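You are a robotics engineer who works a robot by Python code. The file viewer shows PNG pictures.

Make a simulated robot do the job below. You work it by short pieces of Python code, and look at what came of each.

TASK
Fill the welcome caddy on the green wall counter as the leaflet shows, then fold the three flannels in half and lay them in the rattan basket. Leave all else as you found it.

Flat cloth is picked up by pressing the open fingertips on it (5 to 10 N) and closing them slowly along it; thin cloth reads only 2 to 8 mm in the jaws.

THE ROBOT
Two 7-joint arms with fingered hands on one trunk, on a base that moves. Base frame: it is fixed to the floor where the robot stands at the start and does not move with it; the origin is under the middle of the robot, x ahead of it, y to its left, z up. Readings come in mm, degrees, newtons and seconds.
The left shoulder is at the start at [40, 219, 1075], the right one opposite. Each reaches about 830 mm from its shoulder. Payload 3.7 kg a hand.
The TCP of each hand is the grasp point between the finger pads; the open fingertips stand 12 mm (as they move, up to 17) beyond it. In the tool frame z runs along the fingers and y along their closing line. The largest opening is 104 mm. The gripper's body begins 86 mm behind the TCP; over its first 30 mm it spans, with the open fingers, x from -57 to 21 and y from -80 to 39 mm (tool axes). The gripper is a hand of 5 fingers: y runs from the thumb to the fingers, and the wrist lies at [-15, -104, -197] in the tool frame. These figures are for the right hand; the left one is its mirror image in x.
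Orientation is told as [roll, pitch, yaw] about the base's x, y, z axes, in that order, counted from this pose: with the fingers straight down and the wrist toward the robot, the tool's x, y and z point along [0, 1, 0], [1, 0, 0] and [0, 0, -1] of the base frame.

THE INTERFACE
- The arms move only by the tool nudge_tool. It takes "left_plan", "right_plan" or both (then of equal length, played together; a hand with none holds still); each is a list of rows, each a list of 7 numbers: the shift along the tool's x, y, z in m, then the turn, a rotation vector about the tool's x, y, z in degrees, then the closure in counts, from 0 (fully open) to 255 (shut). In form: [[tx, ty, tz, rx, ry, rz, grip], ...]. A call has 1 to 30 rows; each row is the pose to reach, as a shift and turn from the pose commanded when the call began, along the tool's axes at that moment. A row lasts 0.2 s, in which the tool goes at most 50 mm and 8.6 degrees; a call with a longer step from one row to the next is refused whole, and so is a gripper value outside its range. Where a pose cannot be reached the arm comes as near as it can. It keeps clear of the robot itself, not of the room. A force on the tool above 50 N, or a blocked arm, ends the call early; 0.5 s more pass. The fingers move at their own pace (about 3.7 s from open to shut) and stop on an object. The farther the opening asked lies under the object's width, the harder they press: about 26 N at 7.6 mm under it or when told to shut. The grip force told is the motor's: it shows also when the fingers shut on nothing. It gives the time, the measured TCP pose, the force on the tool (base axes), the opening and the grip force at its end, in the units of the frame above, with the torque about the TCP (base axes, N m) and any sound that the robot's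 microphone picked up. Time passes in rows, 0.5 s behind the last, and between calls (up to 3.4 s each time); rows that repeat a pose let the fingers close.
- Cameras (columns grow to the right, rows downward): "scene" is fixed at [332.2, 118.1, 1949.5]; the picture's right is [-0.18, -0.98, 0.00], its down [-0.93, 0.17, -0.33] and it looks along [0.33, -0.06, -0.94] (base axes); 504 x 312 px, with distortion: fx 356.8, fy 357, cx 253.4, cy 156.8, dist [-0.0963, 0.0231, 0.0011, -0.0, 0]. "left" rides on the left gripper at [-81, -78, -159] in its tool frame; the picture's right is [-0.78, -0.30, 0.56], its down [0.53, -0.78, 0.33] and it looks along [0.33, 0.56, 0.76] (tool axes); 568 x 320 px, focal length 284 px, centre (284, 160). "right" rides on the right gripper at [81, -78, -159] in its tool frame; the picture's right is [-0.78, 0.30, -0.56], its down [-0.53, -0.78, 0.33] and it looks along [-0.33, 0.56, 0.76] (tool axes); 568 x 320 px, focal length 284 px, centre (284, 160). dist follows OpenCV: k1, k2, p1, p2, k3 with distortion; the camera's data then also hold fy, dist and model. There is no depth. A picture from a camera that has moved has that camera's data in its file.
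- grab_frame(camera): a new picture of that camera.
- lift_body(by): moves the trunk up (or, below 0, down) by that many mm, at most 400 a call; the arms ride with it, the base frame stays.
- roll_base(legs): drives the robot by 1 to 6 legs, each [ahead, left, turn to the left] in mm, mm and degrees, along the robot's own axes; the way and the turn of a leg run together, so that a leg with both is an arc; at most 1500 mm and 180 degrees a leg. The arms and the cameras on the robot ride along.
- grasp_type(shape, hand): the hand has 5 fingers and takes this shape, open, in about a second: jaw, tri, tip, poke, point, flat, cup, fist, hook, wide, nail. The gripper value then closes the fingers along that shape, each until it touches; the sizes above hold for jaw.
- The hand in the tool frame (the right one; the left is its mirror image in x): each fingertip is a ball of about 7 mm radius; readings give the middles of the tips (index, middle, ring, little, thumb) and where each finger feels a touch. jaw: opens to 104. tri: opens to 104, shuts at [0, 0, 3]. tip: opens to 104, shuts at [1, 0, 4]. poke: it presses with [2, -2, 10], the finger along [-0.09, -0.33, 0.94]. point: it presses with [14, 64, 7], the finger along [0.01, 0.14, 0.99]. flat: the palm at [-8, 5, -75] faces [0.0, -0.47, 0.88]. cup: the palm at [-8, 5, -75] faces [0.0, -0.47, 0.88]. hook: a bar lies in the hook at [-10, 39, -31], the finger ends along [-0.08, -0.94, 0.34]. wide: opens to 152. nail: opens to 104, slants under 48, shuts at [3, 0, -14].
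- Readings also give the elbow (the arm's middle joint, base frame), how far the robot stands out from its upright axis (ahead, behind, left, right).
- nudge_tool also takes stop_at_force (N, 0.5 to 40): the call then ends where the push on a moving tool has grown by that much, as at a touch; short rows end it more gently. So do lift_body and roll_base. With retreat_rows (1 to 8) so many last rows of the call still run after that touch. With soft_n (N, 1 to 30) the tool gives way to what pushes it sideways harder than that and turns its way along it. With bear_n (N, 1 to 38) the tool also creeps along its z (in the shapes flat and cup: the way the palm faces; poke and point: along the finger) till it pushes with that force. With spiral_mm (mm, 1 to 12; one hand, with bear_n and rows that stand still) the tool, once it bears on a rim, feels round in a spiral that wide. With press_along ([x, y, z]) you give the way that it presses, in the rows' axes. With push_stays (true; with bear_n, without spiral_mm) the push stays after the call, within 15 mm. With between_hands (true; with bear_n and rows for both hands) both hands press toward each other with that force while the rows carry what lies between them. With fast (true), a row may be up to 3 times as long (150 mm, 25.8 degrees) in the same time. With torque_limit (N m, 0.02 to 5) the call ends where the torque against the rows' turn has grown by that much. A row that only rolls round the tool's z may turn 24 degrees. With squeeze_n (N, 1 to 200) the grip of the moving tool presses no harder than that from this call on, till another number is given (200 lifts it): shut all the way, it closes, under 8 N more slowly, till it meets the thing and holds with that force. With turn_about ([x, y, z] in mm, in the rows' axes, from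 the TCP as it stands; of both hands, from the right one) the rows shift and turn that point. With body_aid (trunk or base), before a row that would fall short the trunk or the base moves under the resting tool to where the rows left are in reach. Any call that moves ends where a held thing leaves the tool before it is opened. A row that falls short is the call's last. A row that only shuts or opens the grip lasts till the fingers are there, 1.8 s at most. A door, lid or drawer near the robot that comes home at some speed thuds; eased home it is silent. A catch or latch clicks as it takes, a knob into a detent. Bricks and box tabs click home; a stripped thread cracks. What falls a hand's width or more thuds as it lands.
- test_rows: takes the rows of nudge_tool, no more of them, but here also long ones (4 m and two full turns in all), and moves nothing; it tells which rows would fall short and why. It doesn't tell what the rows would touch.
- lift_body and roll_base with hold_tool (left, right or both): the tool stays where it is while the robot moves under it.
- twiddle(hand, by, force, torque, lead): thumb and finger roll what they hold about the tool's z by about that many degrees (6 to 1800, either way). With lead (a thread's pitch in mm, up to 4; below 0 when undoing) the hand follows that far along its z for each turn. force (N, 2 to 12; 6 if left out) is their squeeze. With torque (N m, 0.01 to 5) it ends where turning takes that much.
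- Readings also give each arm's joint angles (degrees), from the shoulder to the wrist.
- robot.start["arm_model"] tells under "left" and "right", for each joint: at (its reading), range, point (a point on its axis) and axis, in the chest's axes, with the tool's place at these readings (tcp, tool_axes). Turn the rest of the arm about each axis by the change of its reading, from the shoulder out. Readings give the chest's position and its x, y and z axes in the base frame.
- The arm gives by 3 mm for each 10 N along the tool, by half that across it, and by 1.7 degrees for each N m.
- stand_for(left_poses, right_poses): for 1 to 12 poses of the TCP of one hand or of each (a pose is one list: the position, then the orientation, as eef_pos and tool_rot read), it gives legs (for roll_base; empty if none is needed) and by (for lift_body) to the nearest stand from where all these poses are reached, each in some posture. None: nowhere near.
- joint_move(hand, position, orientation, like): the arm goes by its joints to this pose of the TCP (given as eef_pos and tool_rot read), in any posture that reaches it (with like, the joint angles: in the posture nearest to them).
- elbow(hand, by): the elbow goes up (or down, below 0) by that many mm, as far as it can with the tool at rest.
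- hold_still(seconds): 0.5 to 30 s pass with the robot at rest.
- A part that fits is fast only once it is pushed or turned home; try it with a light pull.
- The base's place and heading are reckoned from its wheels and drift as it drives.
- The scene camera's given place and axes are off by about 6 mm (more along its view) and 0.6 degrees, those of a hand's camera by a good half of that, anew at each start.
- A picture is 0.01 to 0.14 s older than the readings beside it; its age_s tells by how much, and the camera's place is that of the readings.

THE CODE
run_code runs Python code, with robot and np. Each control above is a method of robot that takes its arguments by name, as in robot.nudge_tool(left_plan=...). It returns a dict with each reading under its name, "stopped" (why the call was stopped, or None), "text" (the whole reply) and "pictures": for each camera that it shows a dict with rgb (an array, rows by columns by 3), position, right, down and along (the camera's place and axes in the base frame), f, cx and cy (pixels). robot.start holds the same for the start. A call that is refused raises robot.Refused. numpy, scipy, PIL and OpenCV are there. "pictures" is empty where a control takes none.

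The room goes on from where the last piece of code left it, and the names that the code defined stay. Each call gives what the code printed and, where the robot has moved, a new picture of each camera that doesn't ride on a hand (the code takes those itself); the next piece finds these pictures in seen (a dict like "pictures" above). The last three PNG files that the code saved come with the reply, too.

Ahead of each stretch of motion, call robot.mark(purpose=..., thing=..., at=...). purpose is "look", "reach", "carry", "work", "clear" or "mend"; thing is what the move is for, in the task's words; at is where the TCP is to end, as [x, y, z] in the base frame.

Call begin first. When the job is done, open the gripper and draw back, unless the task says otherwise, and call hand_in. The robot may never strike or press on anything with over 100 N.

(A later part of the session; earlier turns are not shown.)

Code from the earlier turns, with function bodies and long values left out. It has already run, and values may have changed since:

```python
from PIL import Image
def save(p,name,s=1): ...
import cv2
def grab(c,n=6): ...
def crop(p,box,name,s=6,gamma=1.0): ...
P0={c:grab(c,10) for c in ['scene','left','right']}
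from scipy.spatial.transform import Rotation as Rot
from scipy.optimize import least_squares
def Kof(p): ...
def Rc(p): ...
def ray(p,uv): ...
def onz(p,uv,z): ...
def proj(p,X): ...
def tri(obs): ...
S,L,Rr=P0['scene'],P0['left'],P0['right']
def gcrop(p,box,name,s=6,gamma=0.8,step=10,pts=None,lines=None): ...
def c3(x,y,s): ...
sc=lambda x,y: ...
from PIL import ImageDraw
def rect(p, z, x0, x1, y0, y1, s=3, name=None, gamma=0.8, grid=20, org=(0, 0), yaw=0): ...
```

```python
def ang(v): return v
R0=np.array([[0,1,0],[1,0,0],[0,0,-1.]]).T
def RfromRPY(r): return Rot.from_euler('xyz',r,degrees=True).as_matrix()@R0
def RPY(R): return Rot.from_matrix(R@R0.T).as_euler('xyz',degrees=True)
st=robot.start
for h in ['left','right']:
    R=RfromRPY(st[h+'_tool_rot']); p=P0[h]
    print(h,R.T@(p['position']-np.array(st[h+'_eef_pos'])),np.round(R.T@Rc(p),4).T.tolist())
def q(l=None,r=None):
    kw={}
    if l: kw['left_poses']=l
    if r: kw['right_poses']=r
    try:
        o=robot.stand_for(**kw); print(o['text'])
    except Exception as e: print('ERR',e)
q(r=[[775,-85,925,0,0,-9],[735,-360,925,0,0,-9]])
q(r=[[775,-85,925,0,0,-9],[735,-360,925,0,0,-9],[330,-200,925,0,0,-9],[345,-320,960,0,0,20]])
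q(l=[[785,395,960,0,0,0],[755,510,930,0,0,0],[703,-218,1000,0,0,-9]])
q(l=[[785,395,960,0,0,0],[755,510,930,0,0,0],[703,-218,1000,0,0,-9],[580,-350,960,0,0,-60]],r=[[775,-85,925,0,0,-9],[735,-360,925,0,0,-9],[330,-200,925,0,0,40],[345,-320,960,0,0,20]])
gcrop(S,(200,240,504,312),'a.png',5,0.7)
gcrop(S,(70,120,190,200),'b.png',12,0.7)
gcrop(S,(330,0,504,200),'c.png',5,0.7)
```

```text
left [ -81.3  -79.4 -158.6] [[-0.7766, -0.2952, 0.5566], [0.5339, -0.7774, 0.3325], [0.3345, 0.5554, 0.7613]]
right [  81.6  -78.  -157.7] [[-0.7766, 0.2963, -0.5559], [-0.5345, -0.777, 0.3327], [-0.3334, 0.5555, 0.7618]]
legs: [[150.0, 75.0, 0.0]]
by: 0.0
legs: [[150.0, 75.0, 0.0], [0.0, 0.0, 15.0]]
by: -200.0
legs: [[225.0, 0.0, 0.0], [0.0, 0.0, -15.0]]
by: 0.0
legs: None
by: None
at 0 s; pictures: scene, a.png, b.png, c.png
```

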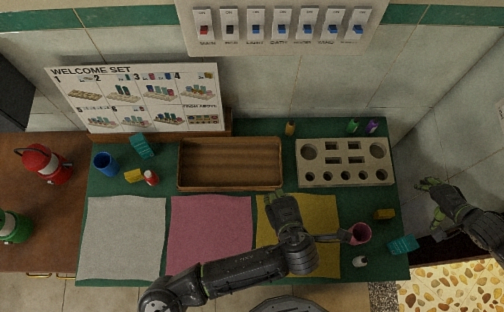

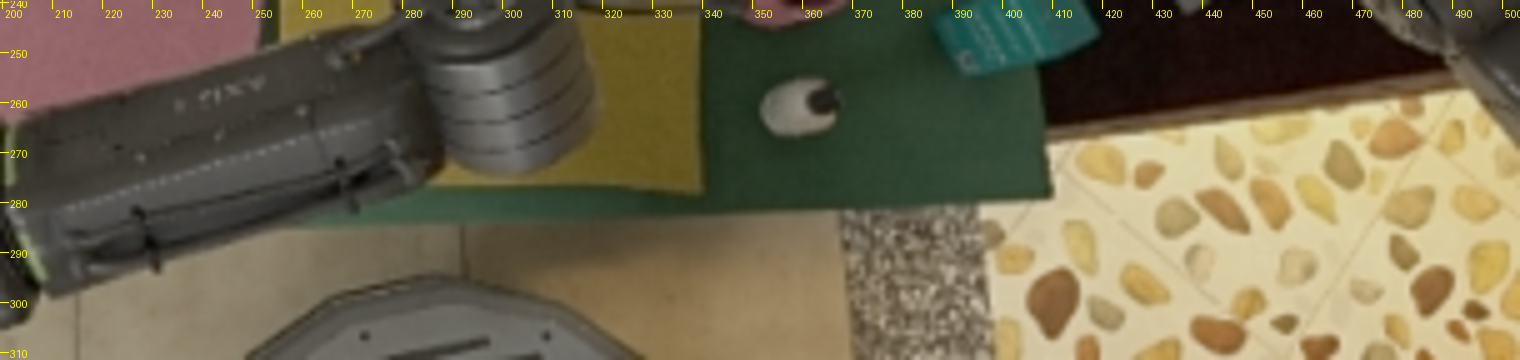

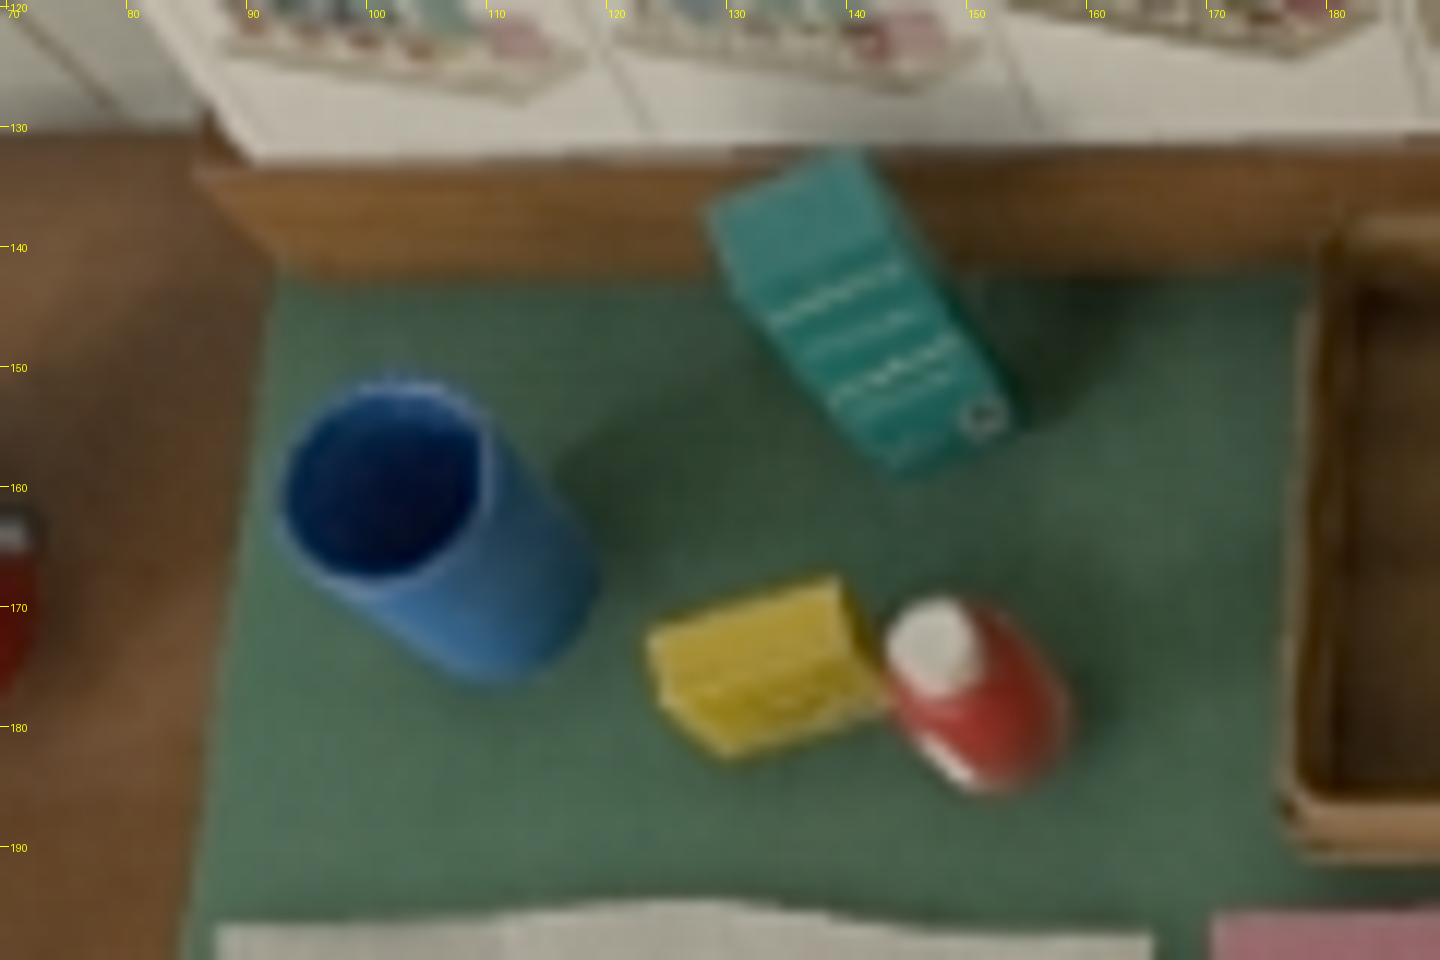

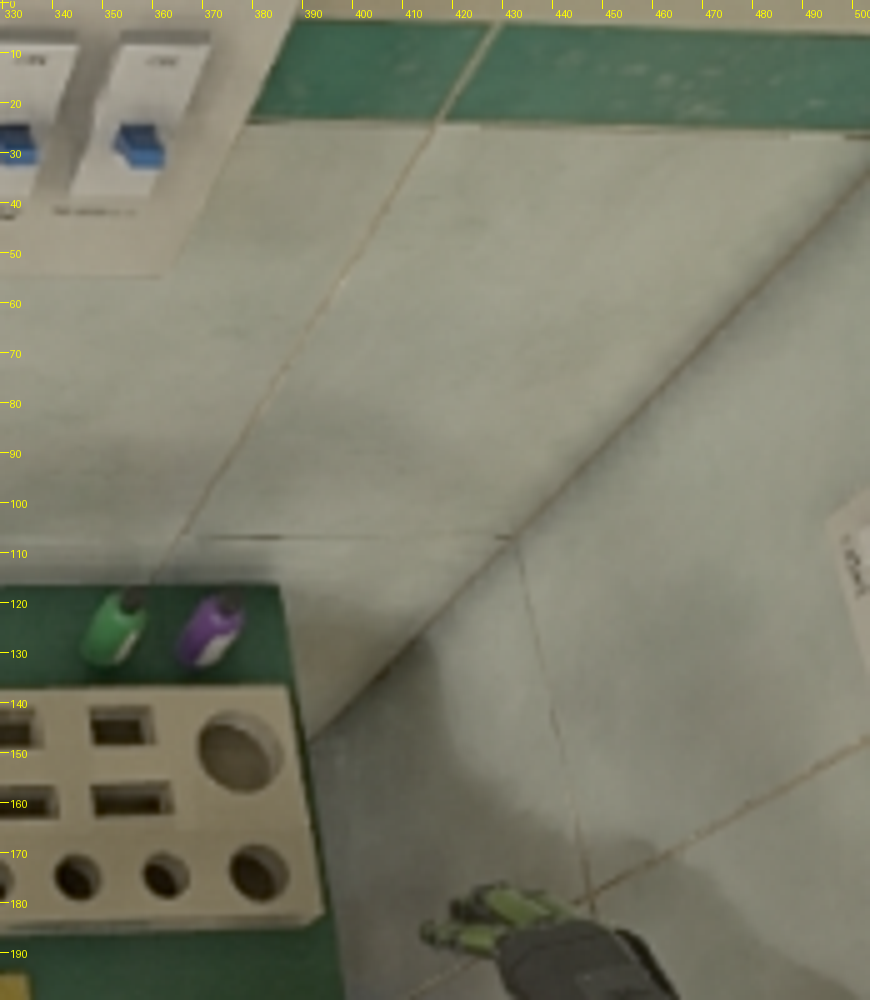

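```python
q(r=[[900,-200,1000,0,0,-9]])
q(r=[[1050,-200,1000,0,0,-9]])
q(r=[[1250,-200,1000,0,0,-9]])
TH=-9.2
def UV(X):
    X=np.array(X,float); c,s=np.cos(np.radians(TH)),np.sin(np.radians(TH))
    o=X.copy(); o[...,0]=c*X[...,0]+s*X[...,1]; o[...,1]=-s*X[...,0]+c*X[...,1]; return o
def XY(U):
    U=np.array(U,float); c,s=np.cos(np.radians(TH)),np.sin(np.radians(TH))
    o=U.copy(); o[...,0]=c*U[...,0]-s*U[...,1]; o[...,1]=s*U[...,0]+c*U[...,1]; return o
def onu(p,uv,u):
    o,v=ray(p,uv); o2=UV(o); v2=UV(v); return o2+v2*(u-o2[0])/v2[0]
def onv(p,uv,vv):
    o,v=ray(p,uv); o2=UV(o); v2=UV(v); return o2+v2*(vv-o2[1])/v2[1]
for n,uv,z in [('counter FL',(75,285),855),('FR',(409.5,279),855),('BR',(385.5,116.5),855),('back',(233,118),855),('thr1',(367,283),0),('thr2',(397,283),0),('base',(286,294),250),('base',(286,294),350),('baseL',(248,311),250),('baseR',(329,311),250)]:
    print(n,UV(onz(S,uv,z)))
for n,uv in [('corner',(432,107)),('corner2',(503,34)),('corner3',(391,149)),('panelBL',(188,56)),('panelBR',(362,54))]:
    print(n,onu(S,uv,840),onu(S,uv,800),onu(S,uv,770))
for n,uv in [('jamb',(409,267)),('jamb',(490,256)),('jambup',(408,239)),('jambup',(440,234))]:
    print(n,onv(S,uv,-440),onv(S,uv,-560))
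for n,uv in [('leaf TL',(45,68)),('leaf TR',(217,62.5)),('BL',(91,133)),('BR',(224,131))]:
    print(n,onu(S,uv,770),onu(S,uv,800),onu(S,uv,835))
print(UV(onz(S,(93,142.5),855)),UV(onz(S,(170,142),855)))
```

```text
legs: [[225.0, 0.0, 0.0], [0.0, 0.0, 15.0]]
by: 100.0
legs: [[225.0, 0.0, 0.0], [0.0, 0.0, 30.0]]
by: 100.0
legs: None
by: None
counter FL [303.1 701.4 855. ]
FR [ 300.7 -295.   855. ]
BR [ 833.3 -296.2  855. ]
back [836.8 227.6 855. ]
thr1 [ 283.9 -426.     0. ]
thr2 [ 277.  -587.2    0. ]
base [252.   24.1 250. ]
base [255.4  32.7 350. ]
baseL [183.7 196.5 250. ]
baseR [ 173.4 -164.9  250. ]
corner [ 840.  -438.2  910.8] [ 800.  -392.4  989.1] [ 770.  -358.  1047.8]
corner2 [ 840.  -436.5 1290.4] [ 800.  -390.8 1340. ] [ 770.  -356.6 1377.3]
corner3 [ 840.  -442.4  513.7] [ 800.  -396.3  621.9] [ 770.  -361.7  703. ]
panelBL [ 840.   320.7 1207.6] [ 800.   309.3 1263.5] [ 770.   300.8 1305.4]
panelBR [ 840.  -114.5 1205.4] [ 800.   -93.1 1261.5] [ 770.   -77.  1303.5]
jamb [ 343.3 -440.   524.2] [ 350.  -560.   243.6]
jamb [ 347.7 -440.  1039.5] [ 355.4 -560.   860.4]
jambup [ 448.7 -440.   551.7] [ 476.2 -560.   276.5]
jambup [ 435.2 -440.   804.3] [ 460.  -560.   578.9]
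leaf TL [ 770.   634.  1280.9] [ 800.   664.2 1237.4] [ 835.   699.5 1186.6]
leaf TR [ 770.   240.7 1278.4] [ 800.   245.3 1234.7] [ 835.   250.7 1183.8]
BL [770.  685.4 908.9] [800.  719.  841.2] [835.  758.1 762.2]
BR [770.  254.2 899.3] [800.  259.7 830.9] [835.  266.1 751.2]
[758.8 700.3 855. ] [754.  437.2 855. ]
at 0 s; pictures: scene
```

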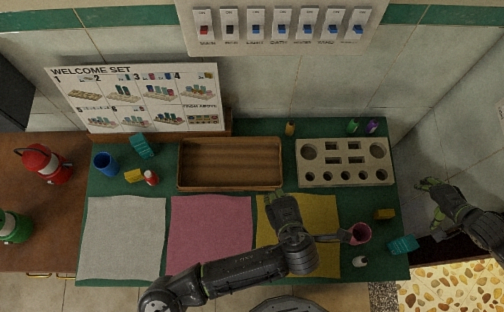

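```python
q(l=[[300,1300,1100,0,0,0]])
q(r=[[-1200,0,1100,0,0,180]])
CAMP={'left':np.array([-81.,-78,-159]),'right':np.array([81.,-78,-159])}
def circ(c,r,n,k=40):
    n=np.array(n,float); n/=np.linalg.norm(n); a=np.cross(n,[0.3,0.5,0.81]); a/=np.linalg.norm(a); b=np.cross(n,a)
    t=np.linspace(0,2*np.pi,k); return np.array(c)+r*(np.outer(np.cos(t),a)+np.outer(np.sin(t),b))
rs=[robot.grab_frame(camera='left') for i in range(1)]
print(rs[0]['text'])
for h,box,nm in [('left',(190,100,350,320),'a.png'),('right',(220,100,380,320),'b.png')]:
    p=P0[h]; R=RfromRPY(st[h+'_tool_rot']); T=np.array(st[h+'_eef_pos'])
    ls=[]
    for f in st[h+'_fingertips']:
        X=T+R@np.array(f); ls.append(proj(p,circ(X,7,X-p['position'])))
    gcrop(p,box,nm,5,0.7,lines=ls)
```

```text
legs: [[75.0, 675.0, 0.0]]
by: 0.0
legs: [[-450.0, 150.0, 0.0], [0.0, 0.0, -60.0]]
by: 100.0
taken
at 0 s; pictures: scene, a.png, b.png
```

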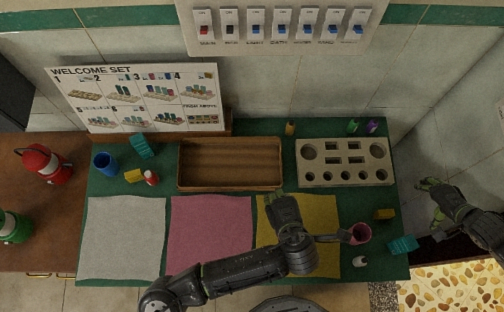

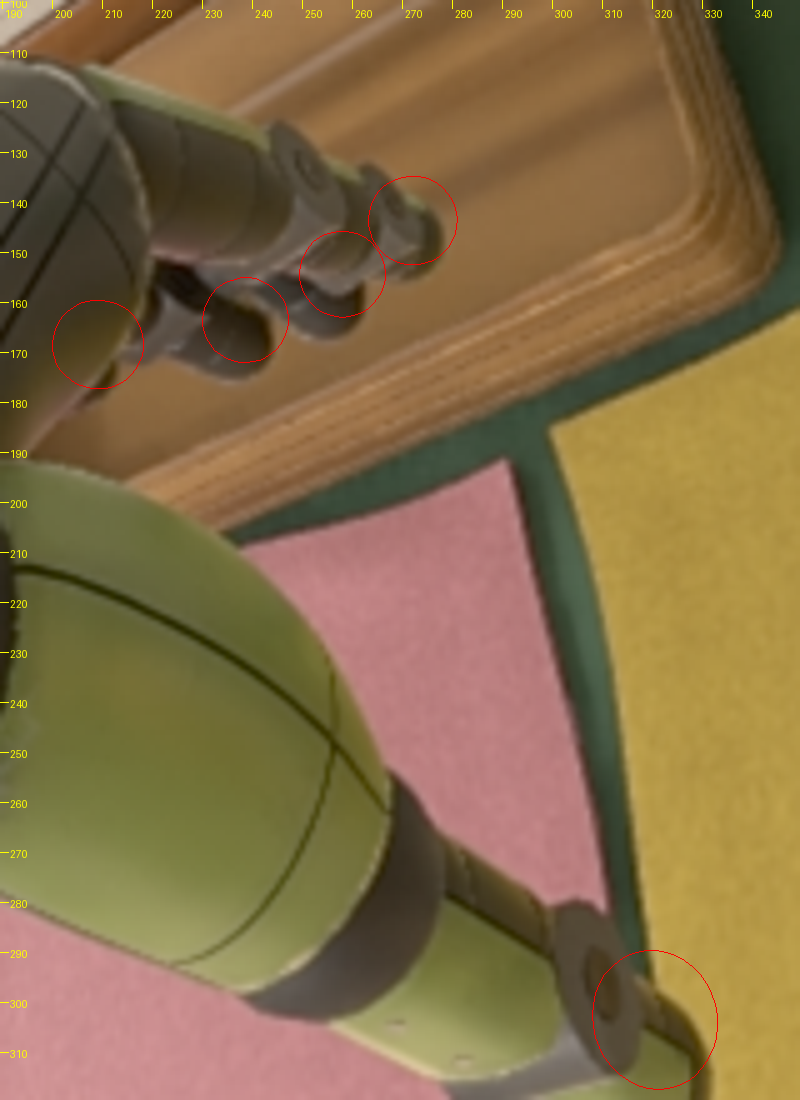

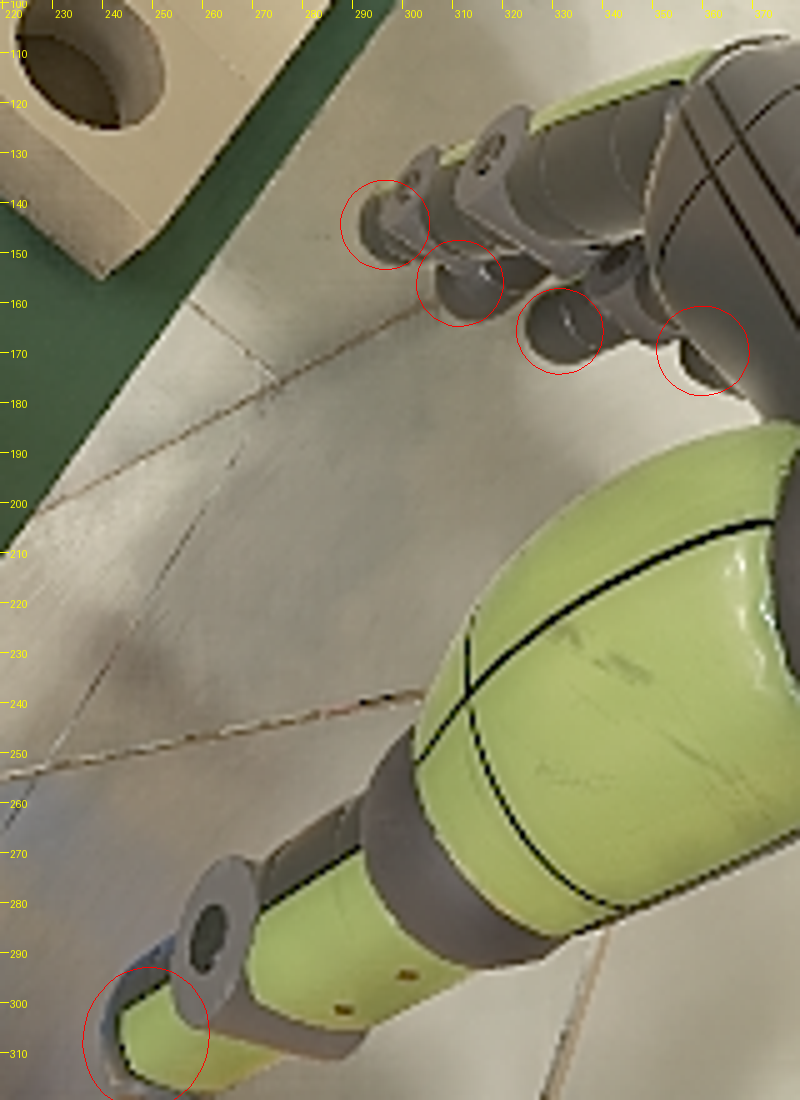

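```python
np.set_printoptions(precision=1,suppress=True,linewidth=170)
def height(p,ub,ut,z0):
    B=onz(p,ub,z0); o,v=ray(p,ut)
    t=((B[:2]-o[:2])@v[:2])/(v[:2]@v[:2]); return UV(B),(o+t*v)[2]-z0
ZC=855
print('tealL',height(S,(144.5,159.5),(131,144),ZC),height(S,(154.5,155.2),(144,138.5),ZC))
print([UV(onz(S,u,ZC+115)) for u in [(131,144),(128,137),(140.5,131.5),(144,138.5)]])
print('soapL',height(S,(130,182.5),(124.7,178),ZC),[UV(onz(S,u,ZC+42)) for u in [(124.7,178),(123.3,172.3),(139,167.5),(140.3,173.2)]])
print('cupL',height(S,(111,167.5),(101.7,160),ZC))
print('red',height(S,(152.5,179.5),(147,173),ZC))
print('tealR',height(S,sc(737,900),sc(850,880),ZC))
print('soapR cam',height(Rr,(126,183),(133.5,166.5),ZC),height(Rr,(168.5,212.5),(182.5,202),ZC),[UV(onz(Rr,u,ZC+42)) for u in [(133.5,166.5),(149.5,151),(194.8,185.5),(182.5,202)]])
print('amber',height(L,(334,43),(312.5,8),ZC))
print('amberS',height(S,sc(115,163),sc(130,103),ZC),'green',height(S,sc(485,150),sc(518,90),ZC),'purple',height(S,sc(598,152),sc(637,93),ZC),'white',height(S,sc(522,943),sc(570,930),ZC))
print('pink',height(S,sc(505,790),sc(552,765),ZC))
# hand geometry from right cam
def tool_of(p,h):
    M=CAMR[h]; R=Rc(p)@M.T; return np.array(p['position'])-R@CAMP[h],R
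def ortho(M):
    u,s,vt=np.linalg.svd(M); return u@vt
_m=ortho(np.array([[-0.7766,0.2958,-0.5562],[-0.5342,-0.7772,0.3326],[-0.334,0.5555,0.7615]]).T)
_l=_m.copy(); _l[0,:]*=-1; _l[:,0]*=-1
CAMR={'right':_m,'left':_l}
for h in ['left','right']:
    T,R=tool_of(P0[h],h); print(h,T,RPY(R))
T,R=tool_of(Rr,'right')
def onx(p,T,R,uv,x):
    o,v=ray(p,uv); o=R.T@(o-T); v=R.T@v; return o+v*(x-o[0])/v[0]
for n,uv in [('PIP',(315.5,131)),('DIP',(300,138)),('thumbIP',(258.5,288.5)),('thumb mid',(305,272)),('mcp',(362,128))]:
    print(n,[onx(Rr,T,R,uv,x) for x in (6,12,18)])
gcrop(S,(380,150,504,270),'a.png',9,0.7)
gcrop(S,(250,180,370,290),'b.png',9,0.7)
```

```text
tealL (array([694.3, 518.1, 855. ]), np.float64(138.30413144630586)) (array([708.5, 485.9, 855. ]), np.float64(135.74955607172626))
[array([703.7, 526.6, 970. ]), array([726.6, 538. , 970. ]), array([743.6, 501.3, 970. ]), array([720.5, 488.6, 970. ])]
soapL (array([617.1, 559.3, 855. ]), np.float64(51.09438151470681)) [array([620.1, 562.5, 897. ]), array([638.7, 568.8, 897. ]), array([653.4, 520.1, 897. ]), array([634.7, 514.4, 897. ])]
cupL (array([669. , 627.6, 855. ]), np.float64(76.32363156341182))
red (array([625.8, 486.6, 855. ]), np.float64(67.63949382009378))
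tealR (array([ 374. , -251.9,  855. ]), np.float64(136.2774407268472))
soapR cam (array([ 499.2, -219.4,  855. ]), np.float64(50.73298344022032)) (array([ 500.6, -269.5,  855. ]), np.float64(49.93277515660827)) [array([ 502.2, -218. ,  897. ]), array([ 522.6, -217.9,  897. ]), array([ 523.4, -269.7,  897. ]), array([ 503.3, -270.5,  897. ])]
amber (array([790.9,  28.9, 855. ]), np.float64(78.09957936501564))
amberS (array([782.4,  41.7, 855. ]), np.float64(78.84034649960392)) green (array([ 786.5, -167.4,  855. ]), np.float64(75.99555477205774)) purple (array([ 784.3, -231.9,  855. ]), np.float64(74.73972686731759)) white (array([ 357.2, -139.6,  855. ]), np.float64(82.53421878986921))
pink (array([ 433. , -138.8,  855. ]), np.float64(85.66195486241088))
left [ 473.7   -4.6 1042.3] [-0.1  0.5 -0.3]
right [ 442.4 -392.8 1004.4] [ 0.1 -0.2 -0.3]
PIP [array([  6. ,  59. , -22.3]), array([ 12. ,  48. , -33.3]), array([ 18. ,  37. , -44.2])]
DIP [array([ 6. , 63. , -1.9]), array([ 12. ,  51.7, -14.5]), array([ 18. ,  40.4, -27. ])]
thumbIP [array([  6. , -51.6, -16.4]), array([ 12. , -53.7, -27.8]), array([ 18. , -55.8, -39.2])]
thumb mid [array([  6. , -44.2, -52.8]), array([ 12. , -46.9, -61.3]), array([ 18. , -49.6, -69.8])]
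mcp [array([  6. ,  33.5, -70.9]), array([ 12. ,  24.6, -78. ]), array([ 18. ,  15.7, -85. ])]
at 0 s; pictures: a.png, b.png
```

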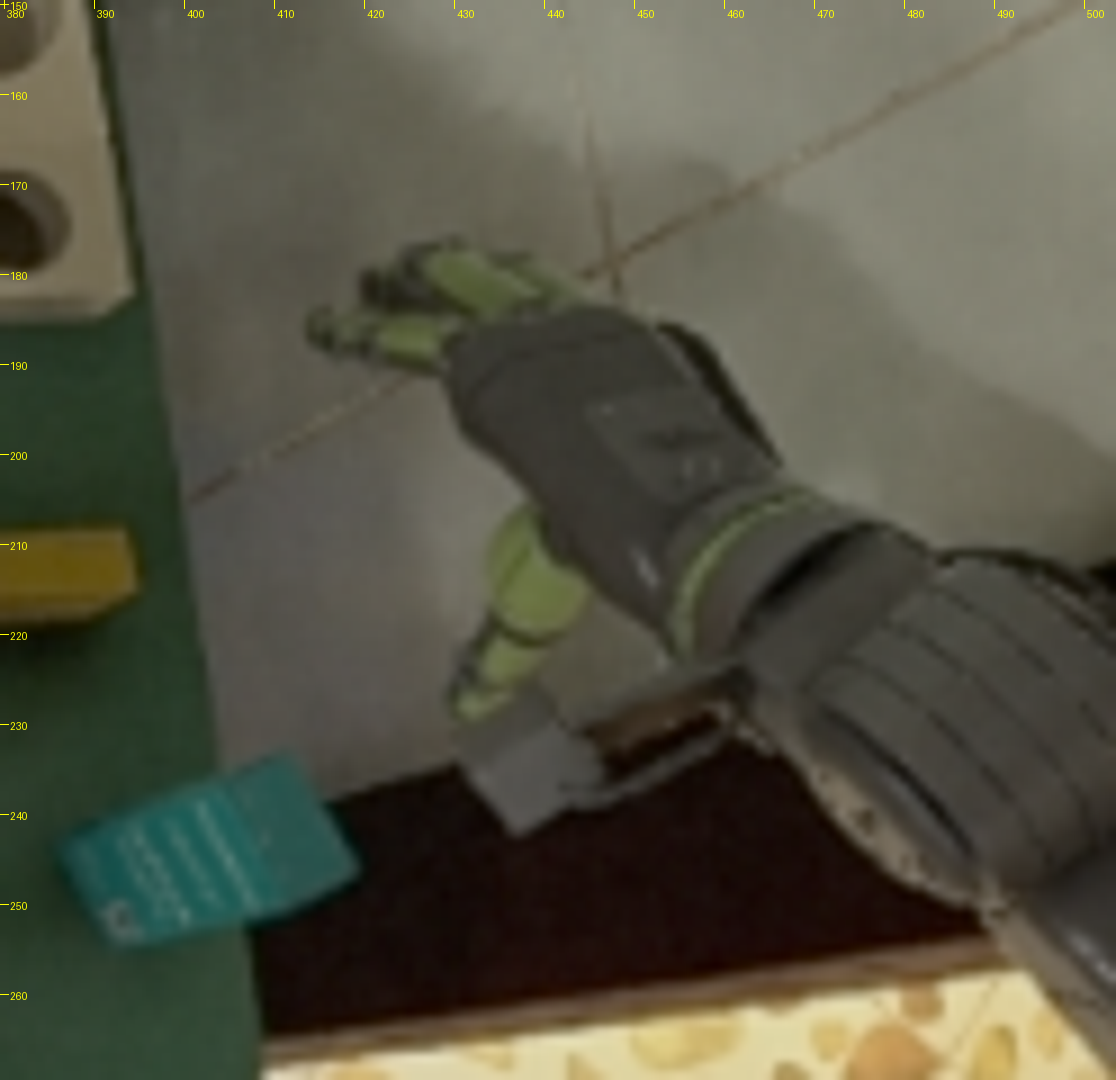

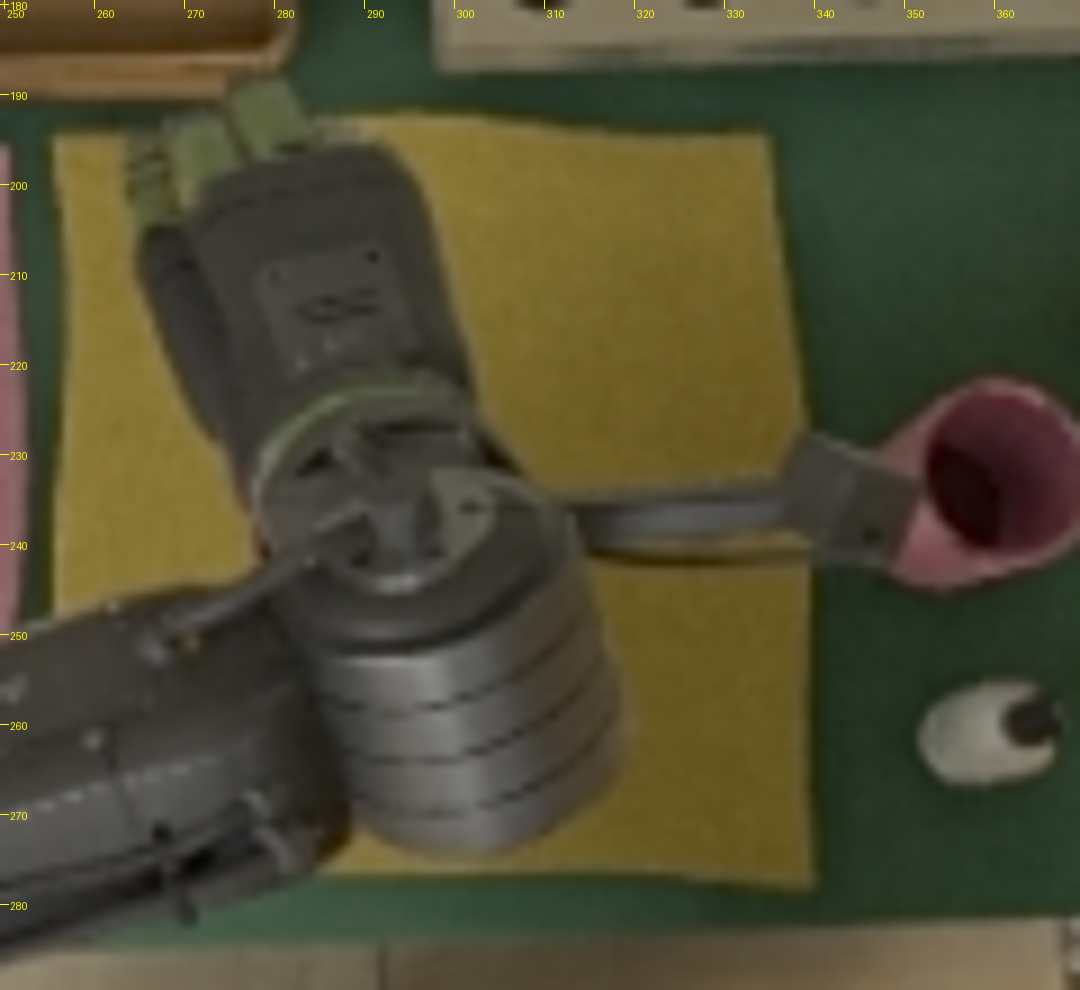

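```python
from scipy.ndimage import map_coordinates, gaussian_filter
def prep(p):
    if '_g' not in p:
        a=np.asarray(p['rgb']).astype(float)
        p['_g']=np.stack([gaussian_filter(a[...,k],0.6) for k in range(3)],-1)
    return p['_g']
def samp(p,uv):
    g=prep(p); return np.stack([map_coordinates(g[...,k],[uv[...,1],uv[...,0]],order=1,mode='nearest') for k in range(3)],-1)
def findedge(p,uv,n,k=3.0,minc=3.0,sig=None):
    ts=np.arange(-k,k+1e-6,0.125)
    pts=uv[:,None,:]+ts[None,:,None]*n[:,None,:]
    tg=np.c_[-n[:,1],n[:,0]]
    d=0
    for o in (-0.7,0,0.7):
        q=pts+o*tg[:,None,:]
        d=d+(samp(p,q+0.6*n[:,None,:])-samp(p,q-0.6*n[:,None,:]))/3.6
    m=np.linalg.norm(d,axis=-1)
    w=np.exp(-0.5*(ts/(sig or k))**2)
    i=np.argmax(m*w,1); out=np.zeros(len(uv)); ok=np.zeros(len(uv),bool); H,W=p['rgb'].shape[:2]
    for j in range(len(uv)):
        a=i[j]
        while 0<a<len(ts)-1 and max(m[j,a-1],m[j,a+1])>m[j,a]: a+= 1 if m[j,a+1]>m[j,a-1] else -1
        if a<=1 or a>=len(ts)-2: continue
        lo,hi=max(a-6,0),min(a+7,len(ts)); ww=np.clip(m[j,lo:hi]-0.7*m[j,a],0,None)
        if ww.sum()<=0: continue
        out[j]=(ww*ts[lo:hi]).sum()/ww.sum()
        e=uv[j]+out[j]*n[j]
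        ok[j]=m[j,a]>minc and 2<e[0]<W-3 and 2<e[1]<H-3
    return uv+out[:,None]*n,ok
def adj(p,d):
    # d: 3 shift (camera axes, mm), 3 rot (camera axes, deg)
    R=Rc(p); R2=R@Rot.from_rotvec(np.radians(d[3:6])).as_matrix()
    prep(p); q=dict(p); q['position']=np.array(p['position'])+R@d[:3]; q['right'],q['down'],q['along']=R2.T; return q
def Rz(a):
    c,s=np.cos(np.radians(a)),np.sin(np.radians(a)); return np.array([[c,-s,0],[s,c,0],[0,0,1]])
def seg(a,b,n,m=0.12):
    a=np.array(a,float); b=np.array(b,float); t=np.linspace(m,1-m,n)[:,None]
    return a+(b-a)*t,np.tile((b-a)/np.linalg.norm(b-a),(n,1))
def ring(c,r,n,a0=0,a1=360):
    t=np.radians(a0+(a1-a0)*(np.arange(n)+.5)/n); return np.c_[c[0]+r*np.cos(t),c[1]+r*np.sin(t),np.full(n,c[2])],np.c_[-np.sin(t),np.cos(t),0*t]
def rectE(c,a,b,na,nb):
    x,y,z=c; q=[(x-a/2,y-b/2,z),(x-a/2,y+b/2,z),(x+a/2,y+b/2,z),(x+a/2,y-b/2,z)]
    return [seg(q[0],q[1],nb),seg(q[1],q[2],na,.2),seg(q[2],q[3],nb),seg(q[3],q[0],na,.2)]
# caddy frame: origin top centre, x to the wall, y left
CK=['D','W','H','ub','p','rb','rr','v5','uc','vc','rc','ut','vt','ta','tb','us','vs','sa','sb','v1']
CM=dict(D=158,W=310,H=32,ub=-52,p=57.5,rb=15.7,rr=20,v5=-118,uc=30,vc=114,rc=29.3,ut=50,vt=38,ta=29,tb=43.5,us=-2,vs=38,sa=22.5,sb=54,v1=118)
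def holes(m):
    h={f'h{i+1}':(m['ub'],m['v1']-i*m['p']) for i in range(4)}
    h.update(h5=(m['ub'],m['v5']),cupL=(m['uc'],m['vc']),cupR=(m['uc'],-m['vc']),tealL=(m['ut'],m['vt']),tealR=(m['ut'],-m['vt']),soapL=(m['us'],m['vs']),soapR=(m['us'],-m['vs']))
    return h
def caddyE(m,skip=()):
    E=[]; h=holes(m)
    for k,c in h.items():
        if k in skip: continue
        c=(c[0],c[1],0)
        if k[0]=='h': E.append(ring(c,m['rr'] if k=='h5' else m['rb'],24))
        elif k[0]=='c': E.append(ring(c,m['rc'],32))
        elif k[0]=='t': E+=rectE(c,m['ta'],m['tb'],4,7)
        else: E+=rectE(c,m['sa'],m['sb'],3,9)
    D,W,H=m['D']/2,m['W']/2,m['H']
    if 'back' not in skip: E.append(seg((D,-W,0),(D,W,0),30,.02))
    if 'sides' not in skip: E+=[seg((-D,W,0),(D,W,0),16,.04),seg((-D,-W,0),(D,-W,0),16,.04)]
    if 'front' not in skip: E.append(seg((-D,-W,-H),(-D,W,-H),30,.02))
    return np.vstack([e[0] for e in E]),np.vstack([e[1] for e in E])
def place(E,pose):
    R=Rz(pose[3]); return E[0]@R.T+np.array(pose[:3]),E[1]@R.T
def pn(p,E):
    a=proj(p,E[0]); b=proj(p,E[0]+0.3*E[1]); t=b-a; t/=np.linalg.norm(t,axis=1)[:,None]+1e-12
    return a,np.c_[-t[:,1],t[:,0]]
def fitcam(p,E,d0,ks=(8,5,3,2,2),prior=np.array([8,8,8,.7,.7,.7]),minc=3):
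    d=np.array(d0,float)
    for k in ks:
        a,n=pn(adj(p,d),E); e,ok=findedge(p,a,n,k,minc)
        f=lambda x:np.r_[(((proj(adj(p,x),E[0][ok])-e[ok])*n[ok]).sum(1))/0.5,x/prior]
        d=least_squares(f,d,loss='soft_l1').x
    return d,ok.sum(),np.median(np.abs(f(d)[:-6]))*0.5
# init
for nm,p,pts in [('S',S,[sc(240,428),sc(671,416),sc(235,280),sc(647,272)])]:
    print([UV(onz(p,u,887)) for u in pts])
cpose=np.r_[XY([667,-135,887])[:3],-9.2]
def pnp(p,keys,uvs,prior=np.array([8,8,8,.7,.7,.7])):
    h=holes(CM); X=np.array([[*h[k],0] for k in keys])@Rz(cpose[3]).T+cpose[:3]
    f=lambda x:np.r_[(proj(adj(p,x),X)-np.array(uvs)).ravel()/0.7,x/prior]
    r=least_squares(f,np.zeros(6)); print(r.x,r.fun[:-6]*.7); return r.x
dS=pnp(S,['h1','h5','cupL','cupR','tealL','soapL'],[sc(240,428),sc(671,416),sc(235,280),sc(647,272),sc(371,244),sc(380,332)])
dL=pnp(L,['h1','h2','h3','cupL','soapL'],[(398,91.3),(447.5,66),(504.5,36),(379.5,45),(449,25.5)])
dR=pnp(Rr,['h3','h4','h5','cupR','soapR','tealR'],[(157.5,37),(197.5,74),(237.5,110.3),(268,75),(212,44.5),(233.5,28)])
```

```text
[array([618.2, -11.3, 887. ]), array([ 619.4, -239.3,  887. ]), array([699.8, -14.7, 887. ]), array([ 700. , -237.6,  887. ])]
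[ -2.5   0.3 -10.4  -0.1   0.4   0. ] [-0.5 -0.1  1.1  0.1 -0.4 -0.   0.3 -0.  -0.3 -0.3 -0.2  0.3]
[-3.2  6.4 -5.3 -0.6 -0.4  0. ] [ 0.2 -0.3  0.1 -0.4  0.5  0.1 -0.5 -0.1 -0.4  0.7]
[ -3.3  13.1 -13.1  -0.1  -1.1  -0.6] [-0.  -0.2  0.2 -0.3  1.   0.9 -0.7  0.1 -0.5 -0.1 -0.  -0.2]
at 0 s; pictures: none, as the robot has not moved
```

```python
def jointfit(views,ds,CM,cpose,ks=(3,2,1.5,1.5),free=CK,skips=None,priors=None):
    m=dict(CM); ds=[np.array(d,float) for d in ds]; cp=np.array(cpose,float)
    for k in ks:
        obs=[]
        for i,(p,d) in enumerate(zip(views,ds)):
            E=place(caddyE(m,skips[i] if skips else ()),cp); a,n=pn(adj(p,d),E); e,ok=findedge(p,a,n,k,2.5); obs.append((e,n,ok))
        def f(x):
            mm=dict(m); mm.update(zip(free,x[4:4+len(free)])); r=[]
            for i,p in enumerate(views):
                d=x[4+len(free)+6*i:][:6]; e,n,ok=obs[i]
                X=place(caddyE(mm,skips[i] if skips else ()),x[:4])[0][ok]
                r.append(((proj(adj(p,d),X)-e[ok])*n[ok]).sum(1)/0.5)
            for i in range(len(views)): r.append(x[4+len(free)+6*i:][:6]/priors[i])
            r.append((x[4:4+len(free)]-np.array([CM[k] for k in free]))/20)
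            return np.concatenate(r)
        x=np.r_[cp,[m[k] for k in free],np.concatenate(ds)]
        r=least_squares(f,x,loss='soft_l1'); x=r.x
        cp=x[:4]; m.update(zip(free,x[4:4+len(free)])); ds=[x[4+len(free)+6*i:][:6] for i in range(len(views))]
        print('med',round(np.median(np.abs(r.fun))*.5,2),[o[2].sum() for o in obs])
    return m,cp,ds
ps=np.array([4,4,6,.4,.4,.4]); ph=np.array([4,4,4,.4,.4,.4])
CM1,cp1,ds1=jointfit([S,L,Rr],[dS,dL,dR],CM,cpose,priors=[ps,ph,ph])
print({k:round(float(v),1) for k,v in CM1.items()},cp1,UV(cp1[:3])); print(np.round(ds1,2).tolist())
for p,d,box,nm,s in [(S,ds1[0],(285,110,405,195),'a.png',10),(L,ds1[1],(320,0,568,150),'b.png',5),(Rr,ds1[2],(50,0,330,170),'c.png',5)]:
    gcrop(p,box,nm,s,pts=proj(adj(p,d),place(caddyE(CM1),cp1)[0]))
```

```text
med 0.11 [np.int64(362), np.int64(189), np.int64(224)]
med 0.1 [np.int64(365), np.int64(189), np.int64(224)]
med 0.1 [np.int64(362), np.int64(189), np.int64(224)]
med 0.1 [np.int64(359), np.int64(189), np.int64(224)]
{'D': 155.9, 'W': 302.1, 'H': 29.6, 'ub': -49.7, 'p': 56.2, 'rb': 15.2, 'rr': 19.4, 'v5': -112.7, 'uc': 32.3, 'vc': 112.5, 'rc': 28.3, 'ut': 51.8, 'vt': 37.2, 'ta': 28.3, 'tb': 42.6, 'us': 1.5, 'vs': 37.2, 'sa': 22.4, 'sb': 52.8, 'v1': 116.3} [ 644.8 -244.4  891.9   -9.1] [ 675.6 -138.1  891.9]
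[[0.67, -0.56, -1.72, 0.49, 0.51, 0.15], [0.95, -3.52, 2.77, 0.17, -0.58, -0.28], [-2.74, 1.26, -4.09, -0.27, -0.42, -0.36]]
at 0 s; pictures: a.png, b.png, c.png
```

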